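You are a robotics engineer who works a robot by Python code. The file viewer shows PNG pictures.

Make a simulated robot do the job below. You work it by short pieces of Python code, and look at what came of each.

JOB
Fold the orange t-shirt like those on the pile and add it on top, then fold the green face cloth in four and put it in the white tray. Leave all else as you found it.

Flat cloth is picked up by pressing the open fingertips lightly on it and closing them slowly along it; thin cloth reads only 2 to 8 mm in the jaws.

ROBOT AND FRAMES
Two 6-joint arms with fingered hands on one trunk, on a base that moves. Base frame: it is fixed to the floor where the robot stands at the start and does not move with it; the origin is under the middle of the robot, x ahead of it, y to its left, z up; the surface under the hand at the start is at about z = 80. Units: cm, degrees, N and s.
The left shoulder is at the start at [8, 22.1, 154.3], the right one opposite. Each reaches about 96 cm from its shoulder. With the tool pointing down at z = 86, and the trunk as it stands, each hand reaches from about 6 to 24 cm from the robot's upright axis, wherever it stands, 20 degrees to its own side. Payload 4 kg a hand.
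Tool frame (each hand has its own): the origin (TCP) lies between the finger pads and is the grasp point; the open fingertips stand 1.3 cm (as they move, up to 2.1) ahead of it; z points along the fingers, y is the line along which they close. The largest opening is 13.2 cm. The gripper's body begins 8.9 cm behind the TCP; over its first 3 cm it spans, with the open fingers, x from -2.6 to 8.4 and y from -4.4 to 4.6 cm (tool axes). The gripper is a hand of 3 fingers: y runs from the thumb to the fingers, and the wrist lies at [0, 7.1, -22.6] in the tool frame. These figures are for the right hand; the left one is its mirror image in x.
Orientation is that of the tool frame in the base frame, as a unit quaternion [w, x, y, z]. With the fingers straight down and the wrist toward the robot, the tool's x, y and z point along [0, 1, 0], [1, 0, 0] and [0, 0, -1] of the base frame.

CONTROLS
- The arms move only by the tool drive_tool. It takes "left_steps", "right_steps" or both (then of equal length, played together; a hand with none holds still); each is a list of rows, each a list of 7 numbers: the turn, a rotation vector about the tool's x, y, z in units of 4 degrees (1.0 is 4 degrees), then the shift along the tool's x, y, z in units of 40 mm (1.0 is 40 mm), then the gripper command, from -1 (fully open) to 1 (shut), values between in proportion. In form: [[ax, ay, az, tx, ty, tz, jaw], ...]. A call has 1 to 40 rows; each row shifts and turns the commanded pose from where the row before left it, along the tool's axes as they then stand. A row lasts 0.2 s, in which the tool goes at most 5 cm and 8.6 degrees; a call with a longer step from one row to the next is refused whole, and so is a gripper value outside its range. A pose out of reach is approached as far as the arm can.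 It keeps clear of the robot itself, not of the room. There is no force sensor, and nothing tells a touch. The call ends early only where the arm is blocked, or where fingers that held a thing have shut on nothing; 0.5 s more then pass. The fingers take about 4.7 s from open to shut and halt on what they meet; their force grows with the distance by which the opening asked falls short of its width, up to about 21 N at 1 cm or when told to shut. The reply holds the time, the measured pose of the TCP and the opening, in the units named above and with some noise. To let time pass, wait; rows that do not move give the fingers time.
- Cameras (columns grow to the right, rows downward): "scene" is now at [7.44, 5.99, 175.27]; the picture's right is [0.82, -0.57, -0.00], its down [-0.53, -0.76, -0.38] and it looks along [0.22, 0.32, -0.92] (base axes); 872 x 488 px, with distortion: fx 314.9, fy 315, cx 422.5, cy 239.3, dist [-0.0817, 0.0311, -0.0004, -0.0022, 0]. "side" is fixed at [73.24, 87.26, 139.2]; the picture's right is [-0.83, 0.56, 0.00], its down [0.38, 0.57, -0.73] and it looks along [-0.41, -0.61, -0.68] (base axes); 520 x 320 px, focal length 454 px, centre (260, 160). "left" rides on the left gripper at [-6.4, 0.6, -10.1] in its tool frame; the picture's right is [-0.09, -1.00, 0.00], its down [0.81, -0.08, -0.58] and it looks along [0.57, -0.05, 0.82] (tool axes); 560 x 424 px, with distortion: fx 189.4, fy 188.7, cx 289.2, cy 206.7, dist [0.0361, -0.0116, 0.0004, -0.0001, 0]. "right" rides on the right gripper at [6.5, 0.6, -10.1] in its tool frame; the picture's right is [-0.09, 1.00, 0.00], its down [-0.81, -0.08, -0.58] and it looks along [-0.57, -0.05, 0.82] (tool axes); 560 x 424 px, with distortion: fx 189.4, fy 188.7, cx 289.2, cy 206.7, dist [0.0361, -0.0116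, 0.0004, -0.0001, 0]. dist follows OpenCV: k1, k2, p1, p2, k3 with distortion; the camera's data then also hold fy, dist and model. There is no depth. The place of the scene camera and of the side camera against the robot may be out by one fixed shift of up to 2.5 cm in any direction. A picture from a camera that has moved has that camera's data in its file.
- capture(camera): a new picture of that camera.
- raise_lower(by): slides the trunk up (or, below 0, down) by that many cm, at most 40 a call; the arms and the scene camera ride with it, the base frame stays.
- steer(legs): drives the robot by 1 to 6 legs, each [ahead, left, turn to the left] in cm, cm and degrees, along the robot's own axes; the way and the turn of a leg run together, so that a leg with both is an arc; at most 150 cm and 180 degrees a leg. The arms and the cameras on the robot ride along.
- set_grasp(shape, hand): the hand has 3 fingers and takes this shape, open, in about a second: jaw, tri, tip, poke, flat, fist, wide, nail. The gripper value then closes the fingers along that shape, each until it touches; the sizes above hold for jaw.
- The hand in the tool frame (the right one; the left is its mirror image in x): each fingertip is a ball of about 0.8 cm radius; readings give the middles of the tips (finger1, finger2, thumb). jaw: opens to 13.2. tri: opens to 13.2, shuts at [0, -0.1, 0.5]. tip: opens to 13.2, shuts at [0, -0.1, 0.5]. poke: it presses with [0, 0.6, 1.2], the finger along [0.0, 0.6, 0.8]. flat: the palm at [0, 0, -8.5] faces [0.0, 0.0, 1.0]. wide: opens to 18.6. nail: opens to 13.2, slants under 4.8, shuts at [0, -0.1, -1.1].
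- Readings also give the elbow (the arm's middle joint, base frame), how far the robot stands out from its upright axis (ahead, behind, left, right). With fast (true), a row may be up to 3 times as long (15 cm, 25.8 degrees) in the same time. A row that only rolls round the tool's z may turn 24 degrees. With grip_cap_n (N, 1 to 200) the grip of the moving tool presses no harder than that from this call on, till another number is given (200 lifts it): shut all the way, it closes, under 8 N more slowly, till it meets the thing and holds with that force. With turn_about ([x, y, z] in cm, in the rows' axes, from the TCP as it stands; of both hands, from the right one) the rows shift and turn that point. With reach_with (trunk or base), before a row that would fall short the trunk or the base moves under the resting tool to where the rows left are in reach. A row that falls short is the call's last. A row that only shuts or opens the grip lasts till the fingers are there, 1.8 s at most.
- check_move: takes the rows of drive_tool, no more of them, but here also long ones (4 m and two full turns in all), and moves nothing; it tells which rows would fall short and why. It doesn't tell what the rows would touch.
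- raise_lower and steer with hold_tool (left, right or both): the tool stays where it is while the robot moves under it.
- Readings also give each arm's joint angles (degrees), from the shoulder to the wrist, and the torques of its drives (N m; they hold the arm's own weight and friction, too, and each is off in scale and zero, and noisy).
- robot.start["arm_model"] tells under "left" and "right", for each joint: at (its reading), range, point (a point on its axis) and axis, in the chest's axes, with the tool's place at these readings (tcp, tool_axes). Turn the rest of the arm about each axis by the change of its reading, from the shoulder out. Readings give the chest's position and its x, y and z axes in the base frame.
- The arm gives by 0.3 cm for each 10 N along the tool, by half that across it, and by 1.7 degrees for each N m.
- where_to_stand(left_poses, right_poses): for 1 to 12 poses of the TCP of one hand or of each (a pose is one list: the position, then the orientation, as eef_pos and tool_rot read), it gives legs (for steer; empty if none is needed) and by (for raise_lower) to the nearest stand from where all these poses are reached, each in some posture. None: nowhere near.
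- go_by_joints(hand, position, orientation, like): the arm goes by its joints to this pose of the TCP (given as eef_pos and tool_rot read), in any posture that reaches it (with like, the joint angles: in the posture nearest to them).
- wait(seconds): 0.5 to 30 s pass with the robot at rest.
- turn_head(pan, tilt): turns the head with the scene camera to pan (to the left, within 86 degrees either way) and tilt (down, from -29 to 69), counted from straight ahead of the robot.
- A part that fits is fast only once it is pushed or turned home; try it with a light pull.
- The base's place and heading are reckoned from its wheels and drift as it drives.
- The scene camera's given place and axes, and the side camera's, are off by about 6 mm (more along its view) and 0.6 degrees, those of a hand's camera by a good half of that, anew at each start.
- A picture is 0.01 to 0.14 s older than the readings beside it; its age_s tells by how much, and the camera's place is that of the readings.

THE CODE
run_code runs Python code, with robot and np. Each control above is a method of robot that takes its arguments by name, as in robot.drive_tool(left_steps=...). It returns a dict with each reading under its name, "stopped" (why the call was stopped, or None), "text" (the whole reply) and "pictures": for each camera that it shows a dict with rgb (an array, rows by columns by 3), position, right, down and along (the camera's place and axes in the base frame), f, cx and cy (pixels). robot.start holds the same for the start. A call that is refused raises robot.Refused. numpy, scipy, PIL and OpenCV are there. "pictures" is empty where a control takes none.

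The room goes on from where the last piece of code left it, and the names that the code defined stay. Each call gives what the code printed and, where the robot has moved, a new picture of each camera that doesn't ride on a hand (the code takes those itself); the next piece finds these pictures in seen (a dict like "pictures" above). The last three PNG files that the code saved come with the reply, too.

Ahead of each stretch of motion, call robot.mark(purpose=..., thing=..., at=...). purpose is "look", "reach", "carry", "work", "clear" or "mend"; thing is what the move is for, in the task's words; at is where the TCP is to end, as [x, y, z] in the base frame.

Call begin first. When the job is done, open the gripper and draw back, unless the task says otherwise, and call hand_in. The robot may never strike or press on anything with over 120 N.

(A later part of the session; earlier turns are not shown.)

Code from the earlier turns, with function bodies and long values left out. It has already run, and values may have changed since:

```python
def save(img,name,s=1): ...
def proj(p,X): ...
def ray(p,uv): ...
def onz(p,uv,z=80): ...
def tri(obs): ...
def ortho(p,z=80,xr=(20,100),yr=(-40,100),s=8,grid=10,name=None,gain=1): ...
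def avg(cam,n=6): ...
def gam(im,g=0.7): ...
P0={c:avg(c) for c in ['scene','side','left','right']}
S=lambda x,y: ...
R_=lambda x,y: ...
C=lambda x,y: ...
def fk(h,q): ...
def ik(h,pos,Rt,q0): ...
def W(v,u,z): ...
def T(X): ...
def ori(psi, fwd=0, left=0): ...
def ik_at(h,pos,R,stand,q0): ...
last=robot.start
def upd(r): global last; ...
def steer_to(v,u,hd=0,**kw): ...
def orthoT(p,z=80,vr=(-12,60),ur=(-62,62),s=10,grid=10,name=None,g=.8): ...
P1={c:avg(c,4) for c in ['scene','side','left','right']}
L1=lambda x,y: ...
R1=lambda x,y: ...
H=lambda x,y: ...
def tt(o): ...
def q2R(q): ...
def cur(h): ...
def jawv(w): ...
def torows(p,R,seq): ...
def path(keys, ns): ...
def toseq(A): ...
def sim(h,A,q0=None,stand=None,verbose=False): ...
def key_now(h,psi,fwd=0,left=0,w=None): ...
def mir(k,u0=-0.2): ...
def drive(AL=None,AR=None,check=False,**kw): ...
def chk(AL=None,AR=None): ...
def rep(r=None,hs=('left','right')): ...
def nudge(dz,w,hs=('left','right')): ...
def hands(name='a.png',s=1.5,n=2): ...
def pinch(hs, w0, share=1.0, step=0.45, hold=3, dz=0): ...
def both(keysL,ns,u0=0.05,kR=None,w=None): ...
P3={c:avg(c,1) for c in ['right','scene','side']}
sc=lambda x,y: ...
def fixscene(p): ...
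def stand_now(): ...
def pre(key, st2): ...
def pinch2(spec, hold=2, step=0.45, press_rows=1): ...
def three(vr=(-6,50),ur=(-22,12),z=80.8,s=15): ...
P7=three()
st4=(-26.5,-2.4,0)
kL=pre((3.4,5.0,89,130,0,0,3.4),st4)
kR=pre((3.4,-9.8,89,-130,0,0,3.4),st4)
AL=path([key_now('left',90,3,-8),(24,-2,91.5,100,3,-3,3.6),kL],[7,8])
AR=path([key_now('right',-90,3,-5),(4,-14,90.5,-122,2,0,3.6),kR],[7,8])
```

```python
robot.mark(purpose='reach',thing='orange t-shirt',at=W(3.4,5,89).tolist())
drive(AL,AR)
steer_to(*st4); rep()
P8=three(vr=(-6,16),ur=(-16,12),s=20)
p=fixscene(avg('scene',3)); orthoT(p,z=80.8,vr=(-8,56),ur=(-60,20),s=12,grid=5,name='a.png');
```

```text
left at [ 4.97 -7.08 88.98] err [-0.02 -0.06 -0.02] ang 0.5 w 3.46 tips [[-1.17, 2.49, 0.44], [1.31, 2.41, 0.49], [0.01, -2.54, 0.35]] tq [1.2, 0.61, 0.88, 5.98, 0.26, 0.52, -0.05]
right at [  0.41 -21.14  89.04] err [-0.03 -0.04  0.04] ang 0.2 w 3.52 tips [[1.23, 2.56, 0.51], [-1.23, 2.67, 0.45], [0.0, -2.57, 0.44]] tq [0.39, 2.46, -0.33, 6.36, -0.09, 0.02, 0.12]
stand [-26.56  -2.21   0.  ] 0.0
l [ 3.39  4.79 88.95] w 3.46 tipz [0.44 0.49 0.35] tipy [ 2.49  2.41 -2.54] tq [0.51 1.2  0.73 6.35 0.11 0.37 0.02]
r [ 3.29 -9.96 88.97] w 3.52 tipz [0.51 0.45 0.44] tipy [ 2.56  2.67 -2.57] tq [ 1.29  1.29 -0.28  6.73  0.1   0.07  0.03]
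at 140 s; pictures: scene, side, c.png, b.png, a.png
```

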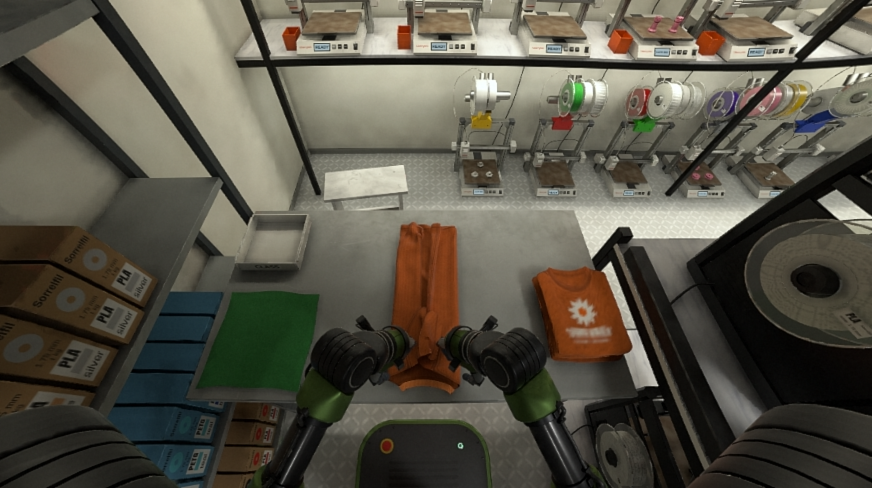

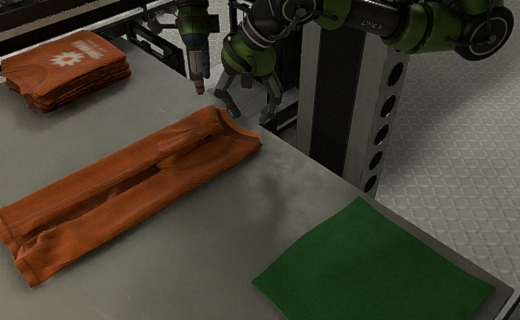

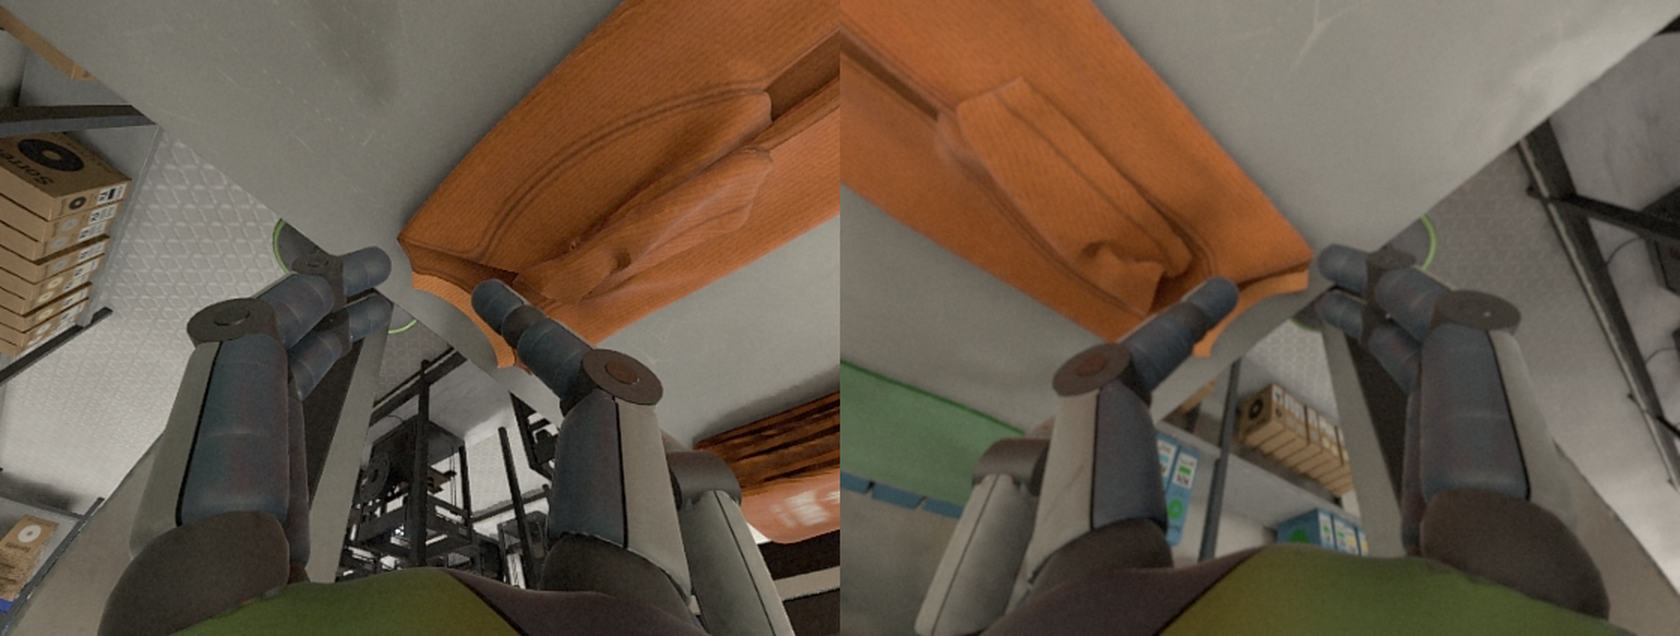

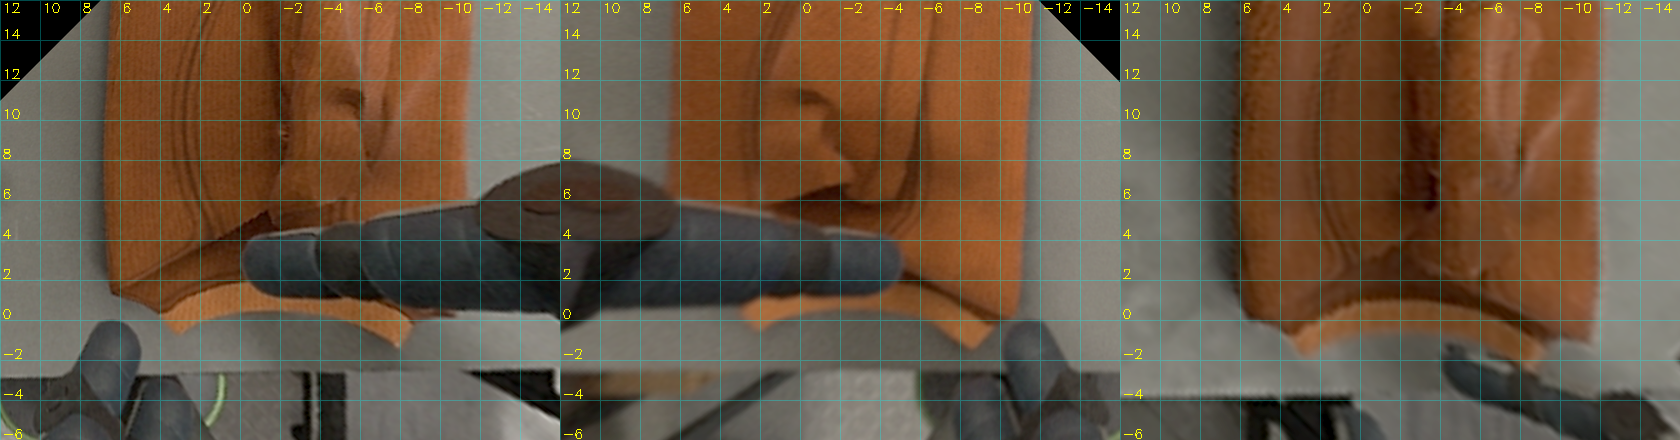

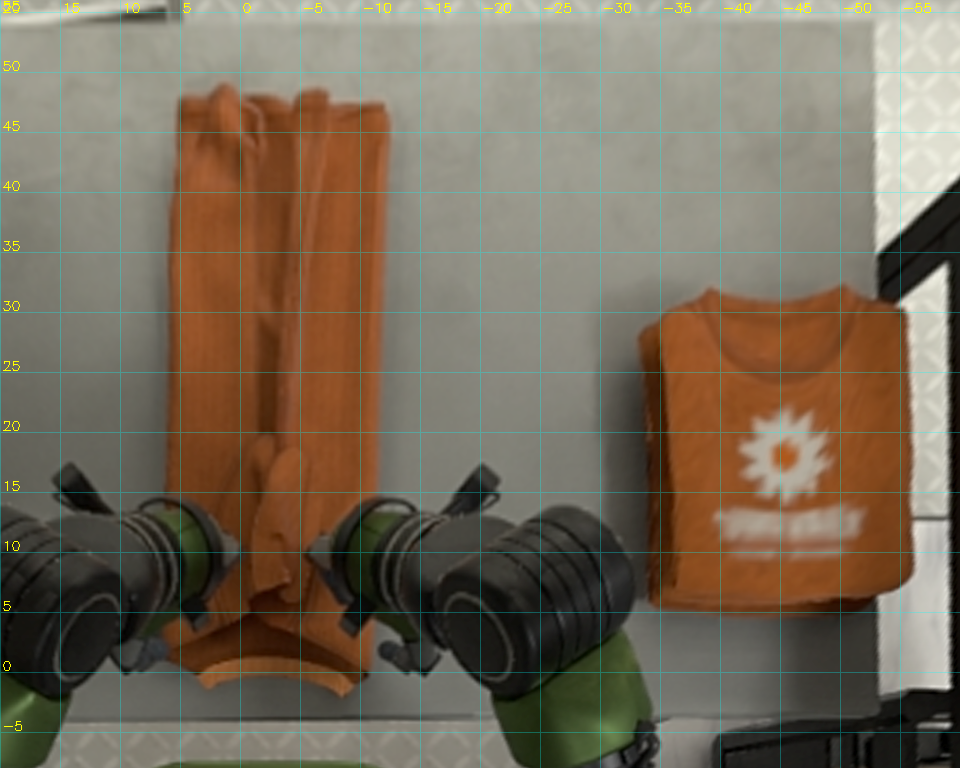

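```python
robot.mark(purpose='reach',thing='orange t-shirt',at=W(2.3,5.45,81.5).tolist())
AL=path([key_now('left',130,0,0,3.5),(2.3,5.45,83.8,130,3.9,-4.6,3.5),(2.3,5.45,81.7,130,3.9,-4.6,3.5)],[4,3])
AR=path([key_now('right',-130,0,0,3.5),(0.95,-9.8,83.8,-130,3.9,4.6,3.5),(0.95,-9.8,81.7,-130,3.9,4.6,3.5)],[4,3])
drive(AL,AR)
p=hands('b.png')
```

```text
left at [ 2.26  5.5  81.76] err [-0.04  0.05  0.06] ang 0.3 w 3.46 tips [[-1.17, 2.49, 0.44], [1.31, 2.41, 0.49], [0.01, -2.54, 0.35]] tq [1.17, -1.66, 0.64, 6.2, 0.31, 0.51, -0.1]
right at [ 0.89 -9.78 81.74] err [-0.06  0.02  0.04] ang 0.2 w 3.55 tips [[1.15, 2.63, 0.57], [-1.23, 2.67, 0.45], [0.0, -2.57, 0.44]] tq [0.76, -1.03, -0.37, 6.65, 0.13, 0.14, 0.04]
at 142 s; pictures: scene, side, b.png
```

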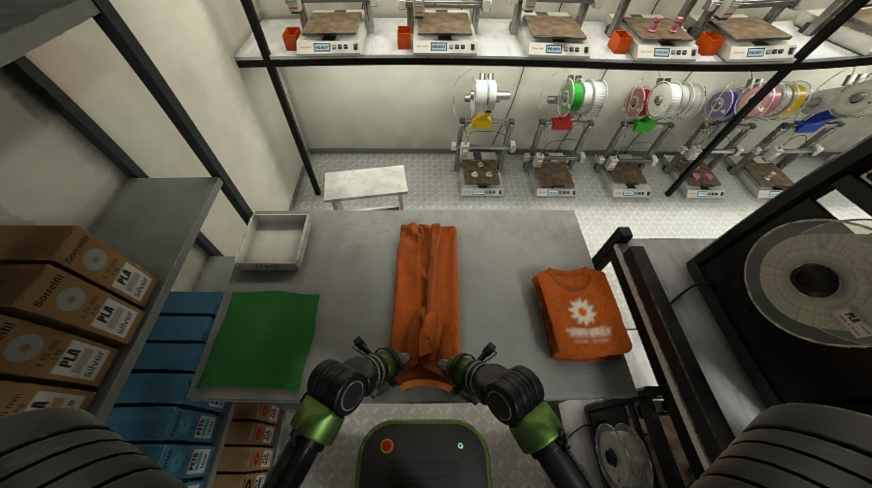

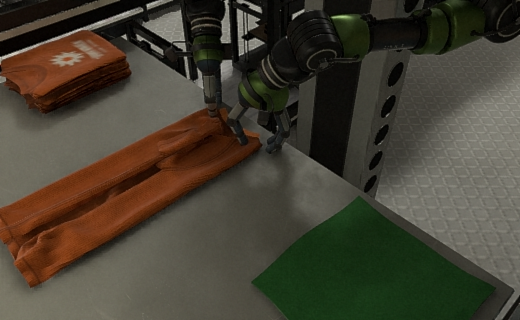

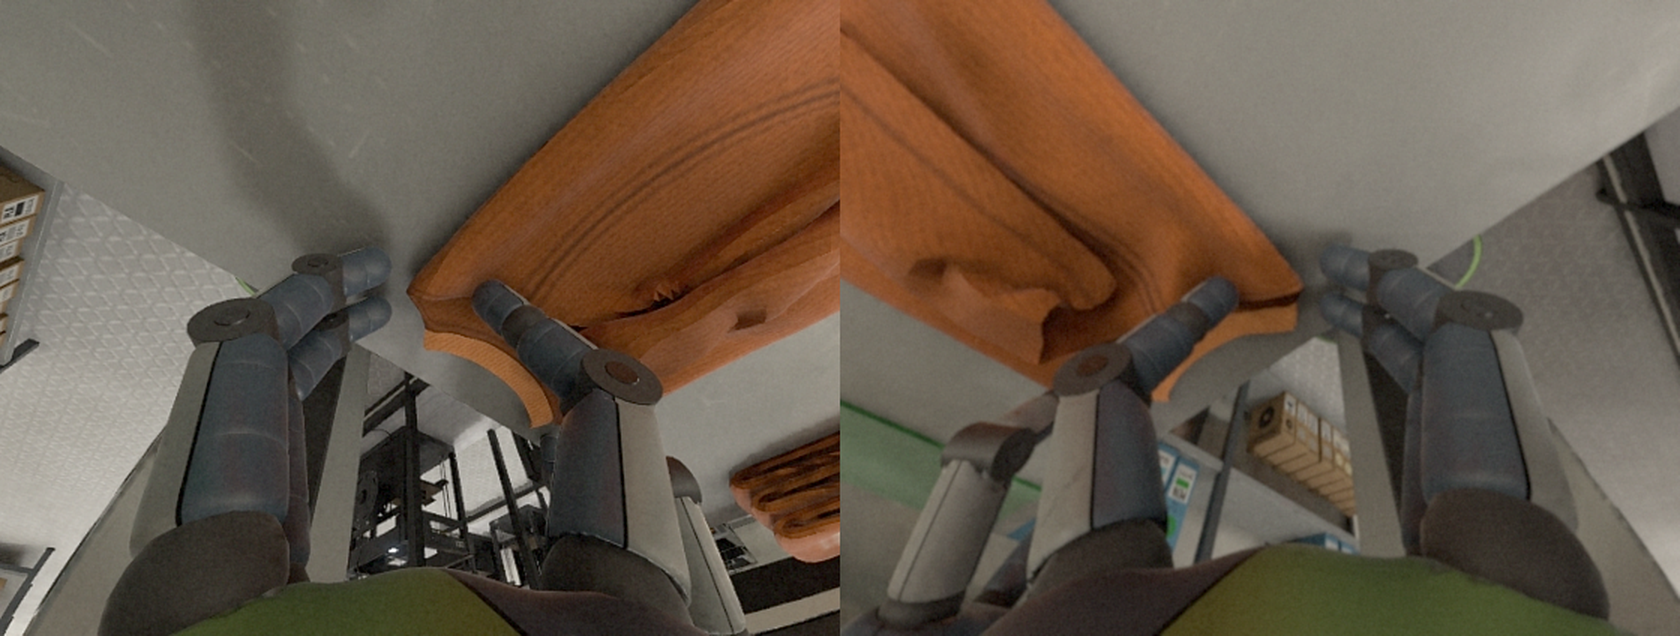

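```python
robot.mark(purpose='work',thing='orange t-shirt',at=W(3,4.6,81.5).tolist())
pinch2({'left':(3.5,(.7,-.85,0),-.27),'right':(3.5,(.7,.85,0),-.27)})
p=hands()
```

```text
l [ 2.95  4.66 81.46] w 0.45 tipz [0.39 0.25 0.02] tipy [ 0.76  0.17 -0.36] tq [ 0.99 -0.67  0.6   6.65  0.28  0.54 -0.03]
r [ 1.61 -8.9  81.49] w 0.61 tipz [ 0.34  0.2  -0.06] tipy [ 0.89  0.29 -0.32] tq [ 1.41  0.68 -0.34  6.48  0.13  0.13  0.03]
at 145 s; pictures: scene, side, a.png
```

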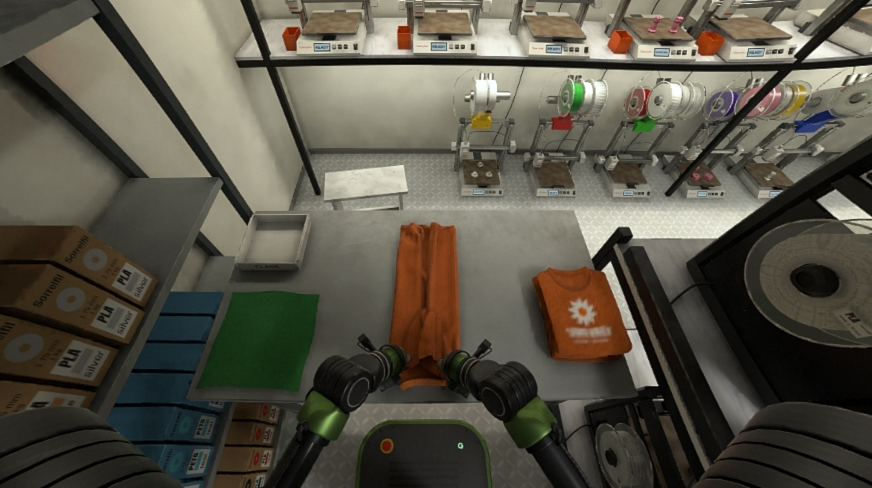

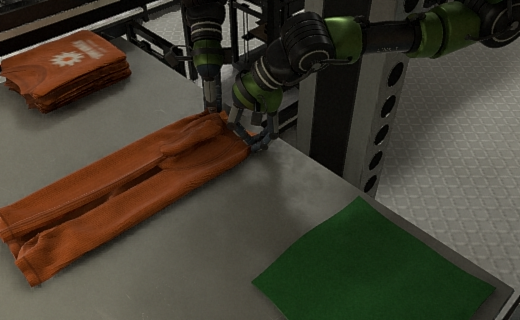

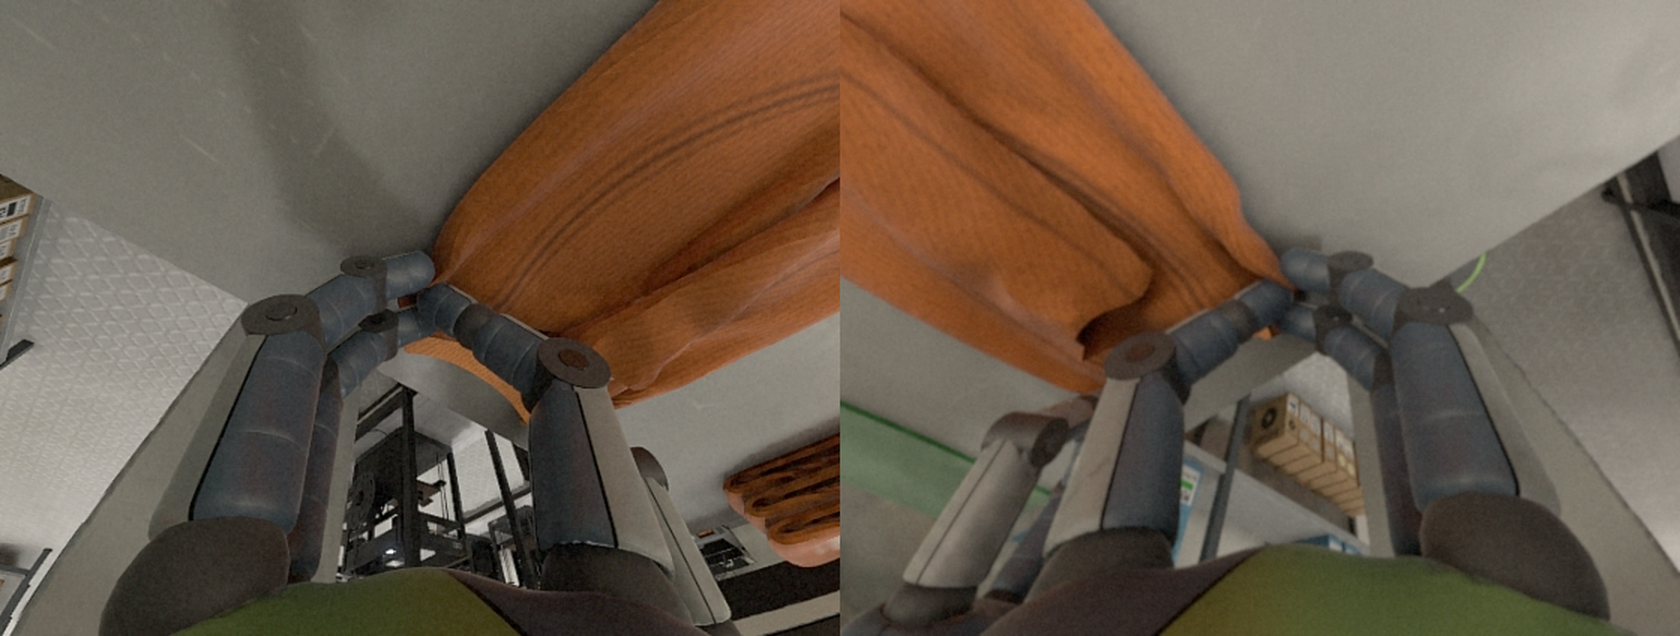

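```python
print(last['left_fingertips'],last['right_fingertips'])
robot.mark(purpose='work',thing='orange t-shirt',at=W(43,4.5,85.5).tolist())
AL=path([key_now('left',130,3.9,-4.6,0),(3.3,4.7,84.5,130,6,-3,0),(5.2,4.7,89.5,130,10,0,0)],[4,5])
AR=path([key_now('right',-130,3.9,4.6,0),(2,-8.9,84.5,-130,6,3,0),(4,-8.9,89.5,-130,10,0,0)],[4,5])
drive(AL,AR)
p=hands()
p=avg('side',3); save(gam(p['rgb'][40:240,90:310],.6),'b.png',5)
```

```text
[[-1.17, 0.76, 0.39], [1.23, 0.17, 0.25], [0.02, -0.36, 0.02]] [[1.22, 0.89, 0.34], [-1.29, 0.29, 0.2], [0.02, -0.32, -0.06]]
left at [ 5.25  4.74 89.5 ] err [0.05 0.04 0.  ] ang 0.4 w 0.29 tips [[-1.21, 0.6, 0.38], [1.23, 0.17, 0.25], [0.02, -0.36, 0.02]] tq [1.01, 0.42, 0.81, 6.86, 0.01, 0.51, -0.07]
right at [ 4.04 -8.93 89.48] err [ 0.04 -0.03 -0.02] ang 0.5 w 0.54 tips [[1.22, 0.89, 0.34], [-1.29, 0.29, 0.2], [0.02, -0.32, -0.06]] tq [1.16, 1.55, -0.32, 7.35, -0.14, 0.05, 0.0]
at 150 s; pictures: scene, side, a.png, b.png
```

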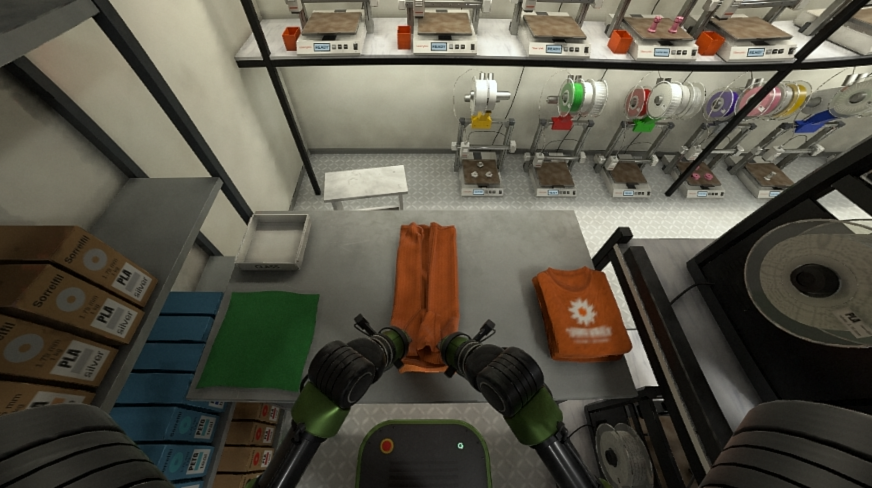

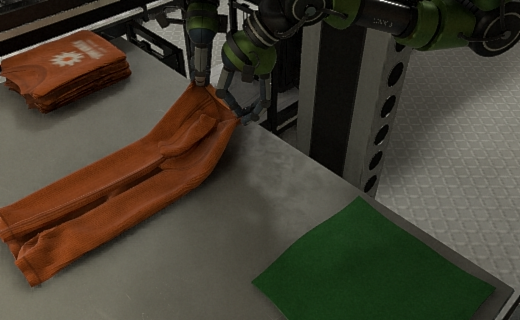

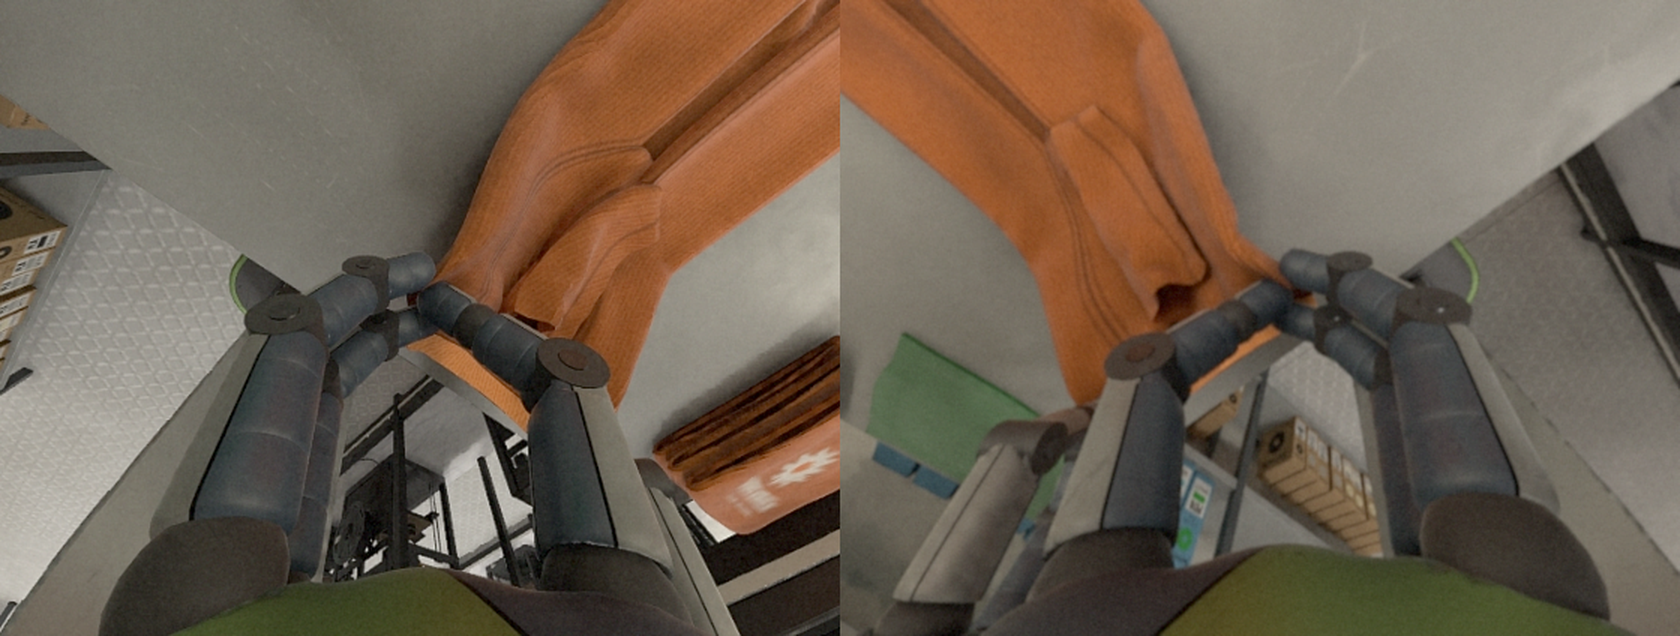

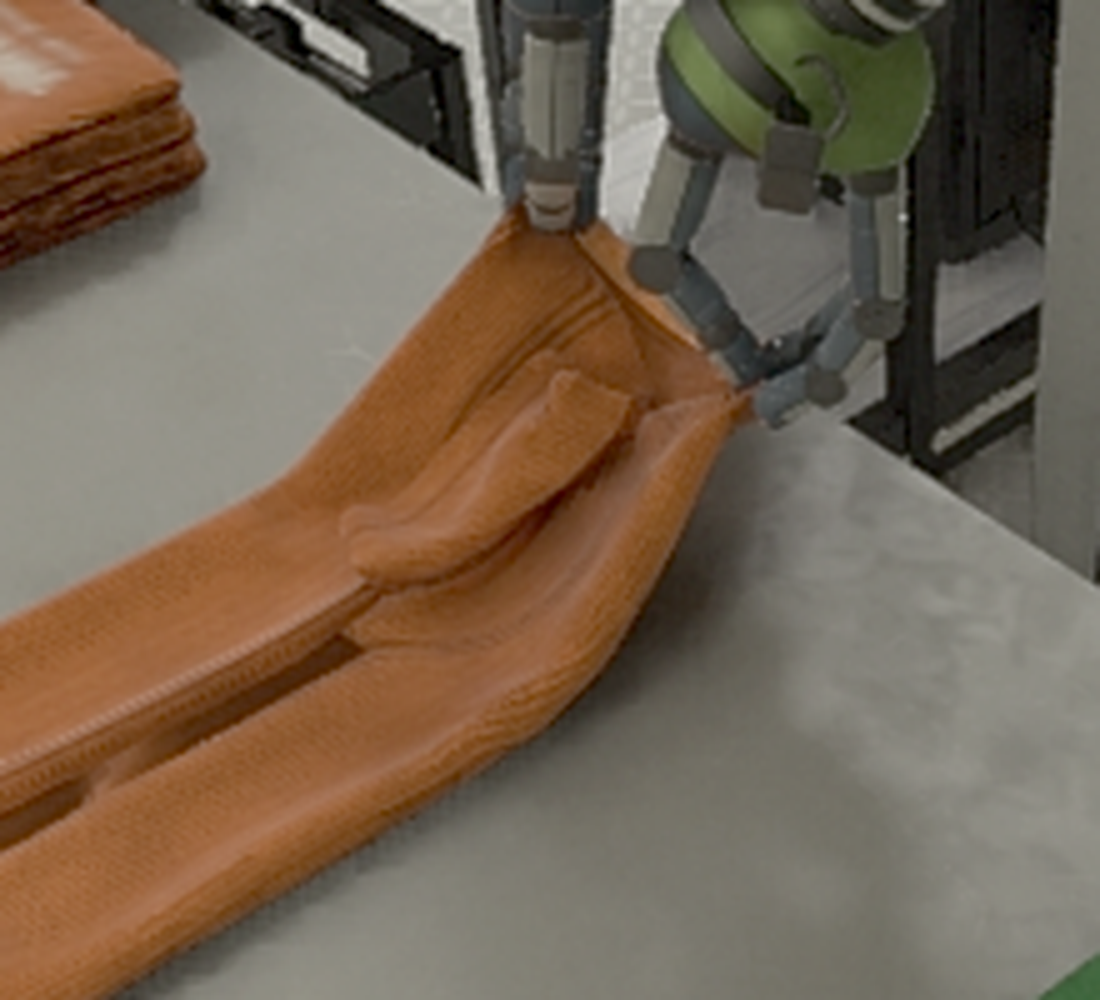

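```python
AL=path([key_now('left',130,10,0,0),(11,4.2,94.5,130,9,0,0),(23,4.1,97.5,133,0,0,0),(35,4.0,93.5,137,-9,0,0),(41.5,3.9,87.3,140,-14,0,0)],[4,6,6,6])
AR=path([key_now('right',-130,10,0,0),(10.2,-8.7,94.7,-130,9,0,0),(23,-8.8,98,-133,0,0,0),(35.5,-9.0,93.8,-137,-9,0,0),(42.4,-9.2,87.3,-140,-14,0,0)],[4,6,6,6])
chk(AL,AR)
drive(AL,AR)
P9=three(vr=(16,52),ur=(-16,12),s=20,z=82)
save(gam(P9['side']['rgb'][100:320,0:260],.6),'a.png',4)
```

```text
left n 22 max turn 2.0 max shift 2.3
right n 22 max turn 2.0 max shift 2.4
every row is in reach
left at [41.57  3.98 87.22] err [ 0.07  0.08 -0.08] ang 0.4 w 0.29 tips [[-1.21, 0.6, 0.38], [1.23, 0.17, 0.25], [0.02, -0.36, 0.02]] tq [0.57, 20.15, 0.89, 6.61, 0.27, 0.15, -0.02]
right at [42.46 -9.36 87.34] err [ 0.06 -0.16  0.04] ang 0.3 w 0.42 tips [[1.22, 0.89, 0.34], [-1.29, 0.29, 0.2], [0.02, -0.32, -0.06]] tq [0.97, 23.34, -0.42, 6.98, 0.13, -0.24, 0.11]
at 158 s; pictures: scene, side, c.png, b.png, a.png
```

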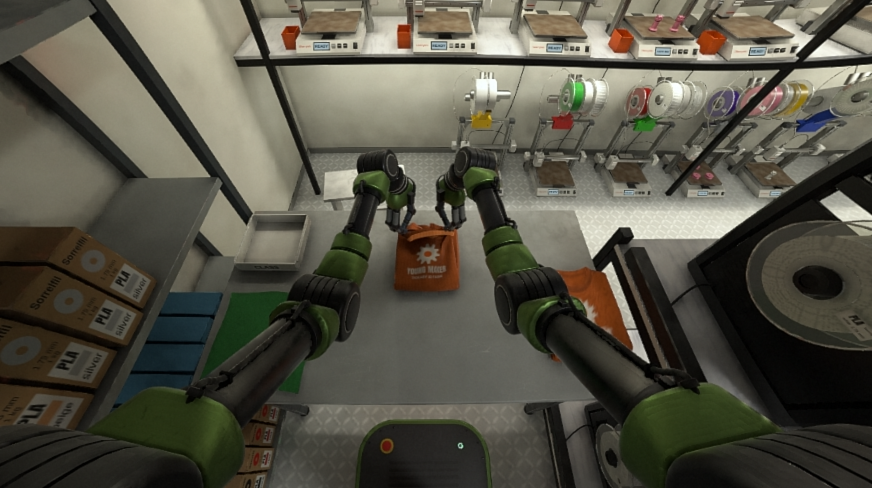

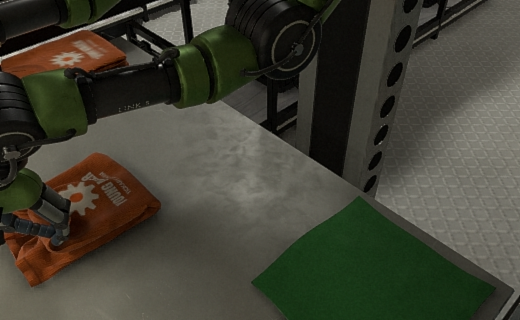

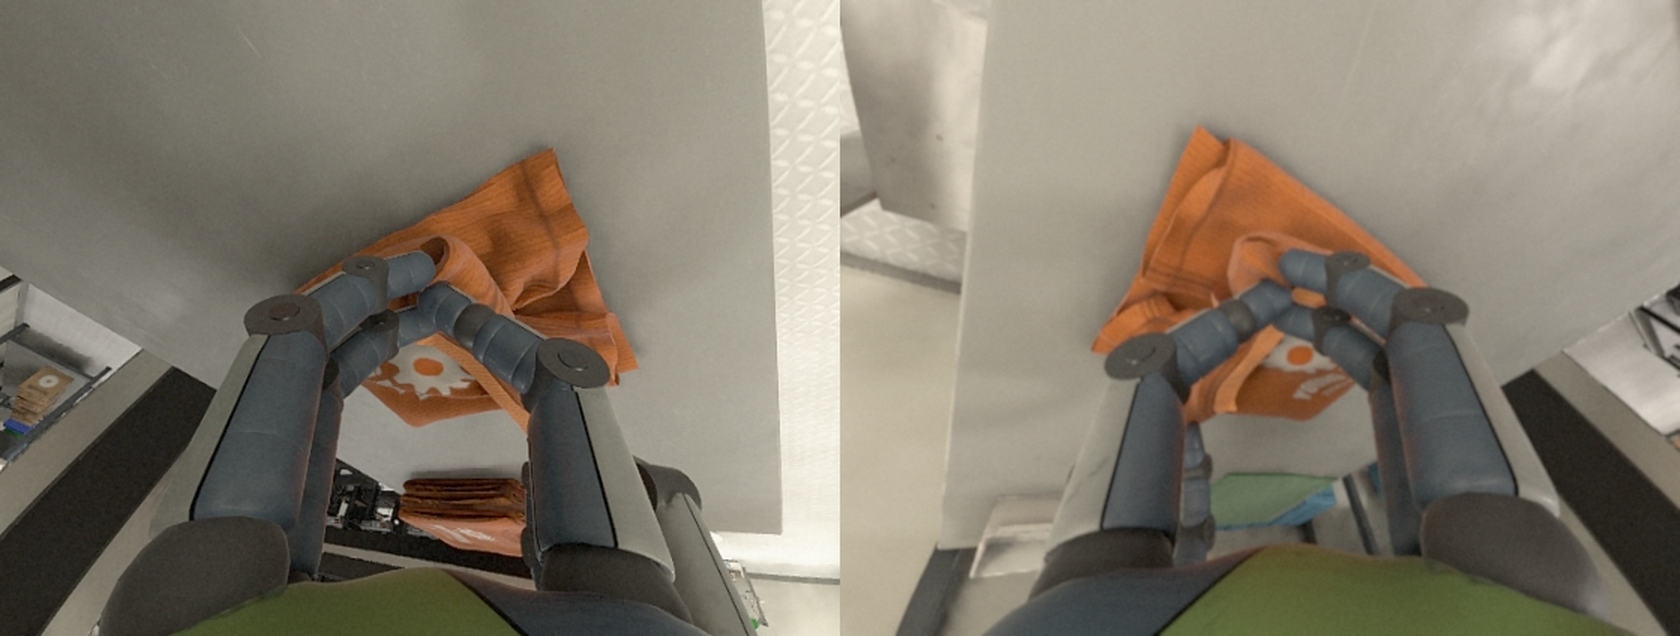

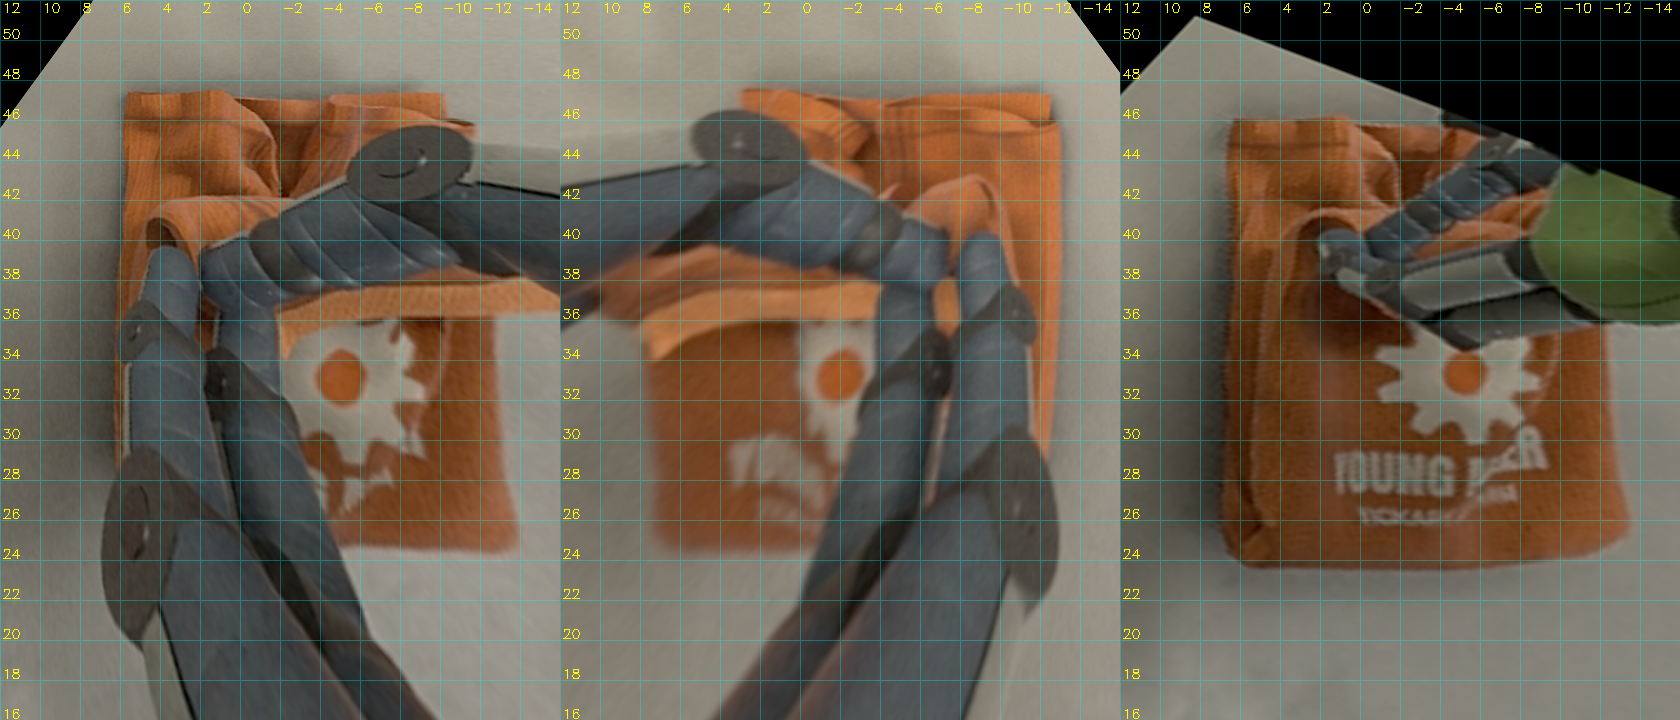

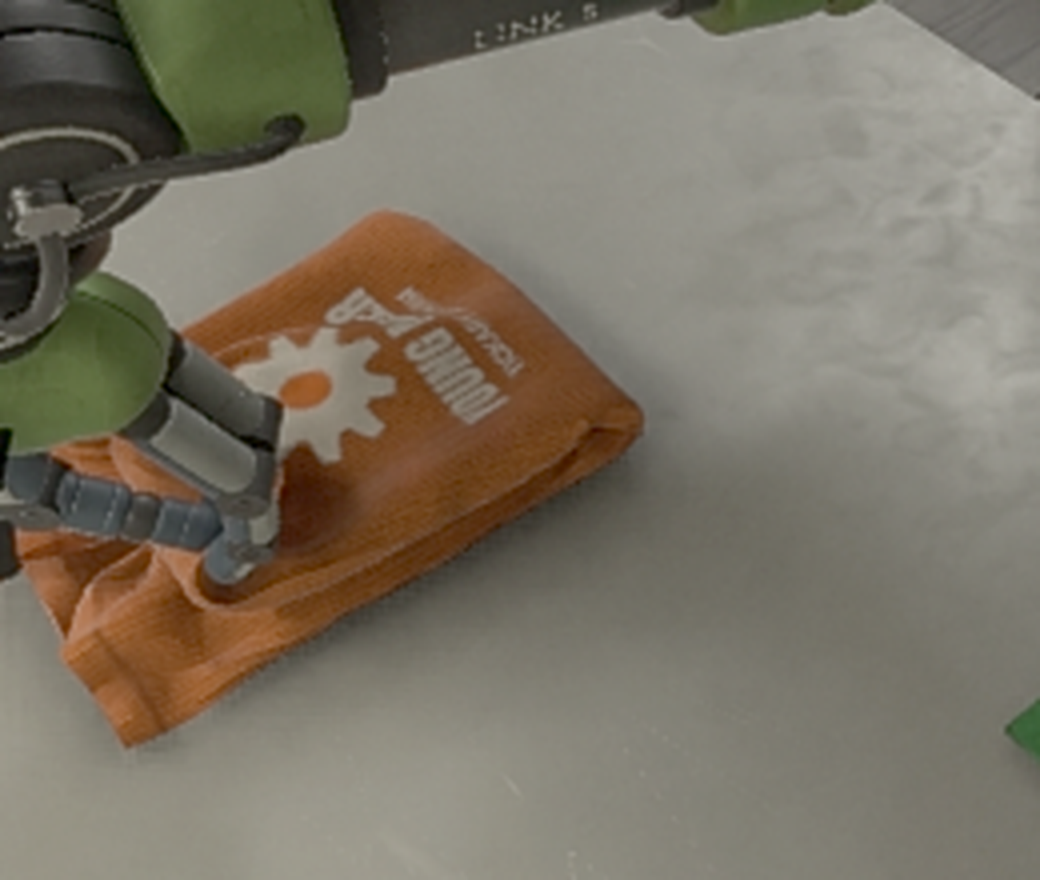

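```python
robot.mark(purpose='work',thing='orange t-shirt',at=W(42.6,4.2,85.3).tolist())
AL=path([key_now('left',140,-14,0,0),(42.6,4.2,85.3,140,-16,0,0)],[3])
AR=path([key_now('right',-140,-14,0,0),(43.2,-9.5,85.3,-140,-16,0,0)],[3])
drive(AL,AR)
robot.mark(purpose='clear',thing='orange t-shirt',at=W(47,6,92).tolist())
AL=path([key_now('left',140,-16,0,0),(43.7,3.7,85.3,140,-13,0,2.6),(47,4.3,85.6,140,-4,0,3.2),(49.5,5,87,138,4,0,3.4),(48,6,92.5,130,6,0,3.6)],[5,4,3,4])
AR=path([key_now('right',-140,-16,0,0),(44.3,-9,85.3,-140,-13,0,2.6),(47.5,-9.6,85.6,-140,-4,0,3.2),(50,-10.3,87,-138,4,0,3.4),(48,-11.3,92.5,-130,6,0,3.6)],[5,4,3,4])
sim('left',AL);sim('right',AR);chk(AL,AR)
drive(AL,AR)
P9=three(vr=(16,52),ur=(-16,12),s=20,z=82)
save(gam(P9['side']['rgb'][100:320,0:260],.6),'a.png',4)
```

```text
left at [42.64  4.2  85.36] err [ 0.04 -0.    0.06] ang 0.4 w 0.29 tips [[-1.21, 0.6, 0.38], [1.23, 0.17, 0.25], [0.02, -0.36, 0.02]] tq [0.86, 20.79, 0.99, 6.19, 0.28, 0.19, -0.02]
right at [43.08 -9.48 85.35] err [-0.12  0.02  0.05] ang 0.1 w 0.42 tips [[1.22, 0.89, 0.34], [-1.29, 0.29, 0.2], [0.02, -0.32, -0.06]] tq [0.7, 23.76, -0.4, 6.63, 0.11, -0.32, 0.14]
left max err 0.0 max step 4.8 qmin [-10.  38.   0.  45.  23. -69. 134.] qmax [ -8.  44.   0.  66.  27. -56. 149.]
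right max err 0.0 max step 5.5 qmin [-10.  38.   0.  42.  23. -69. 134.] qmax [ -8.  46.   0.  66.  27. -55. 149.]
left n 16 max turn 3.2 max shift 2.0
right n 16 max turn 3.2 max shift 2.1
every row is in reach
left at [47.94  6.03 92.5 ] err [-0.06  0.03  0.  ] ang 0.1 w 3.46 tips [[-1.17, 2.68, 0.61], [1.16, 2.61, 0.53], [-0.05, -2.69, 0.44]] tq [0.9, 20.24, 0.86, 6.34, 0.37, 0.35, -0.05]
right at [ 48.02 -11.21  92.46] err [ 0.02  0.09 -0.04] ang 0.2 w 3.52 tips [[1.24, 2.6, 0.54], [-1.18, 2.68, 0.49], [0.01, -2.7, 0.38]] tq [1.3, 22.48, -0.27, 7.17, 0.26, -0.03, 0.0]
at 163 s; pictures: scene, side, c.png, b.png, a.png
```

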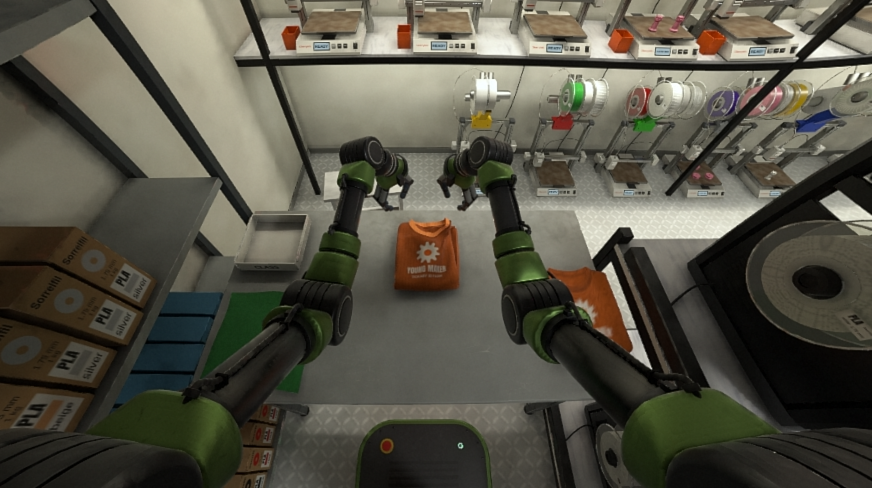

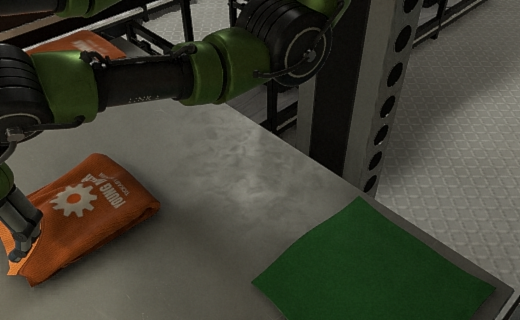

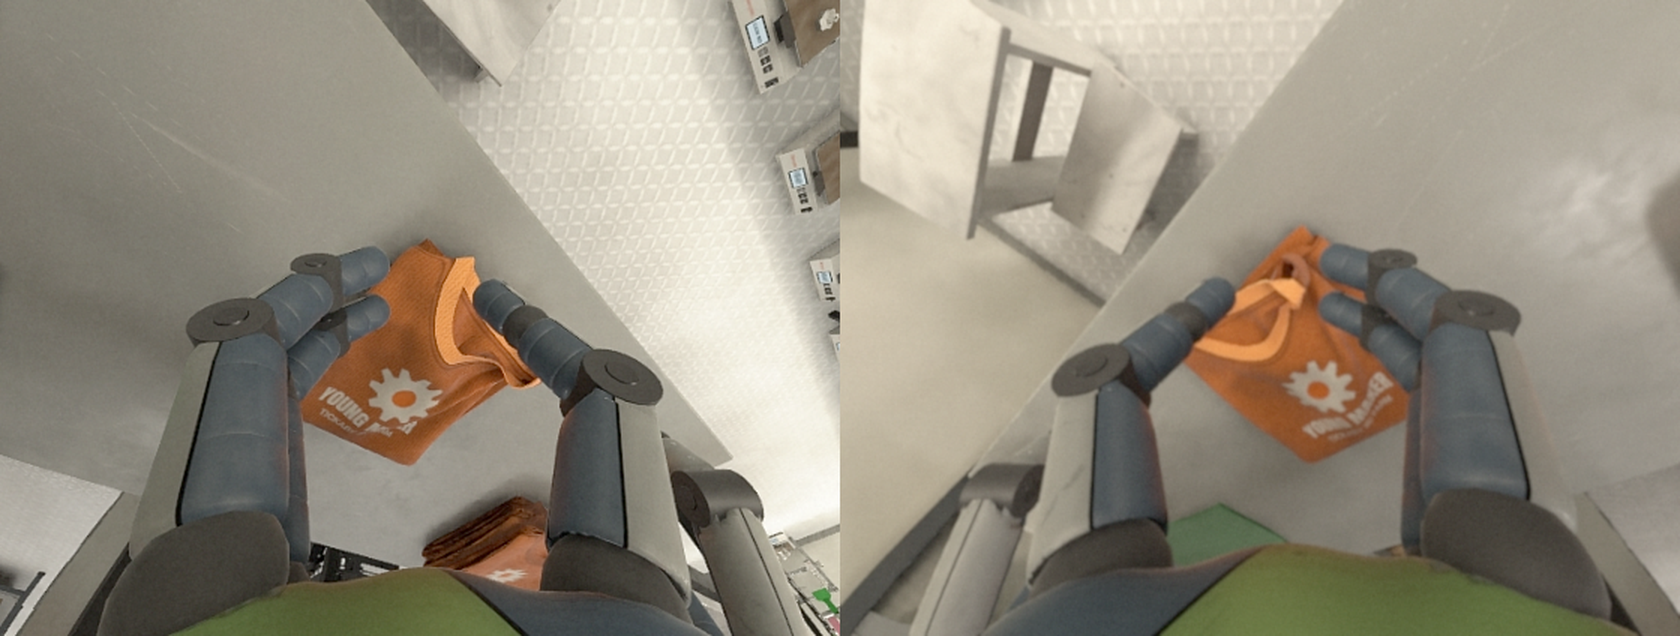

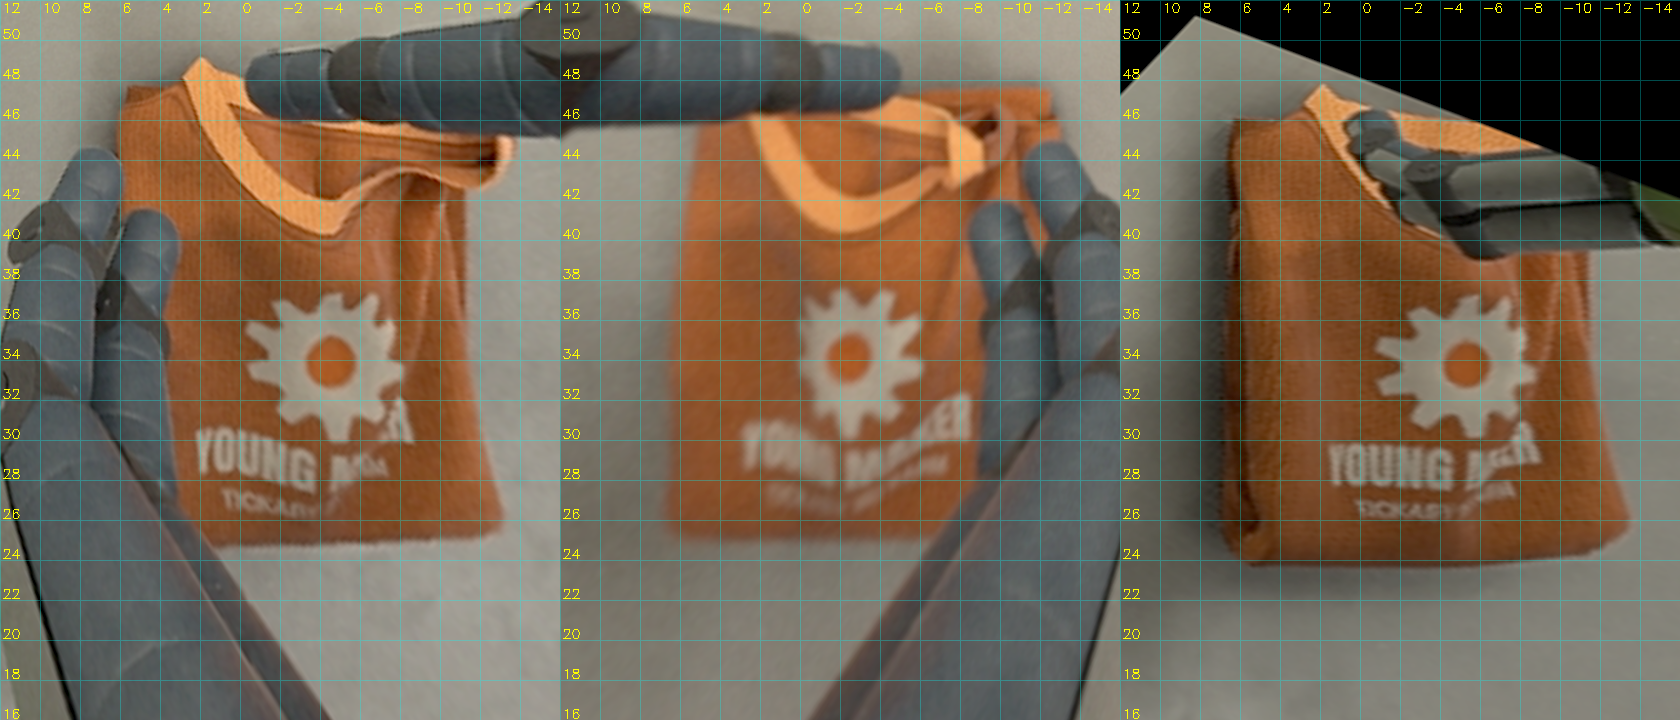

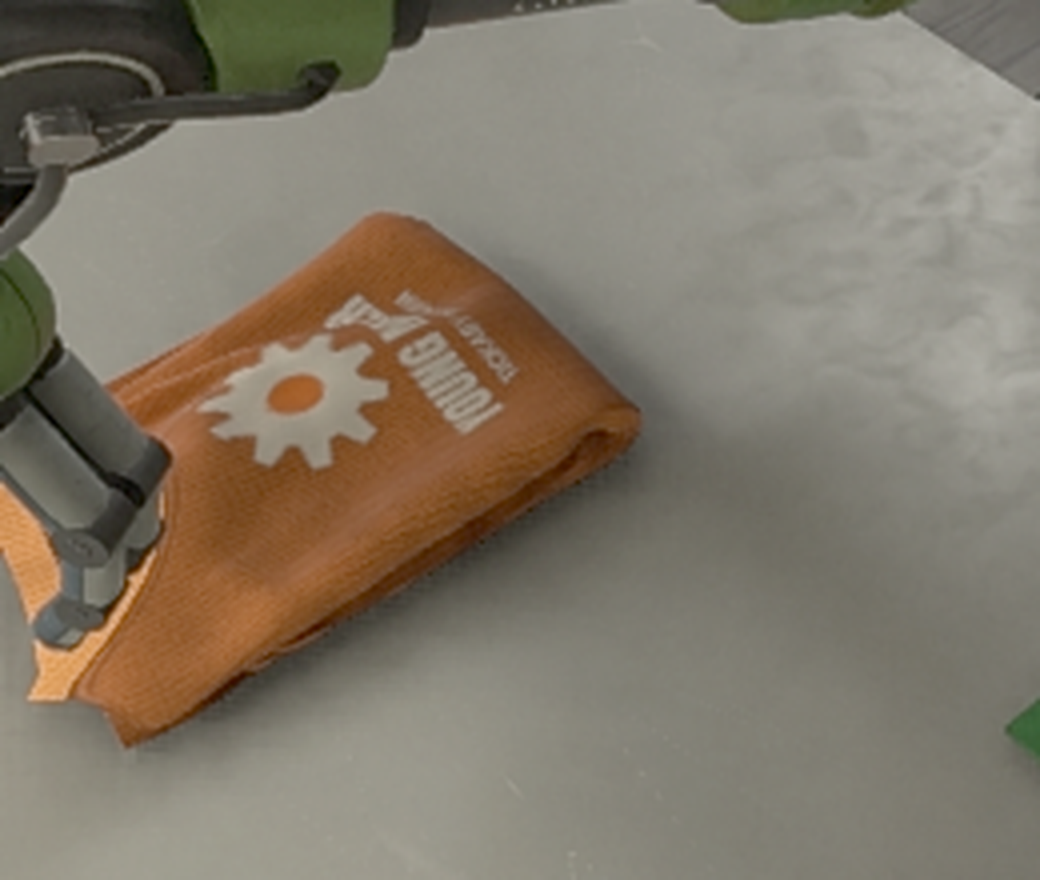

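```python
Pc=fixscene(avg('scene',4)); Pa=fixscene(P1['scene']); Pb=fixscene(P3['scene'])
save(gam(Pc['rgb'][160:488,500:872],.55),'a.png',3)
save(gam(Pa['rgb'][160:488,500:872],.55),'b.png',3)
a=orthoT(P8['side'],z=85.3,vr=(-2,34),ur=(-58,-28),s=18,grid=2,g=.6)
b=orthoT(fixscene(P3['scene']),z=85.3,vr=(-2,34),ur=(-58,-28),s=18,grid=2,g=.7)
c=orthoT(P0['right'],z=85.3,vr=(-2,34),ur=(-58,-28),s=18,grid=2,g=.7)
save(np.hstack([a,b,c]),'c.png')
```

```text
at 163 s; pictures: a.png, b.png, c.png
```

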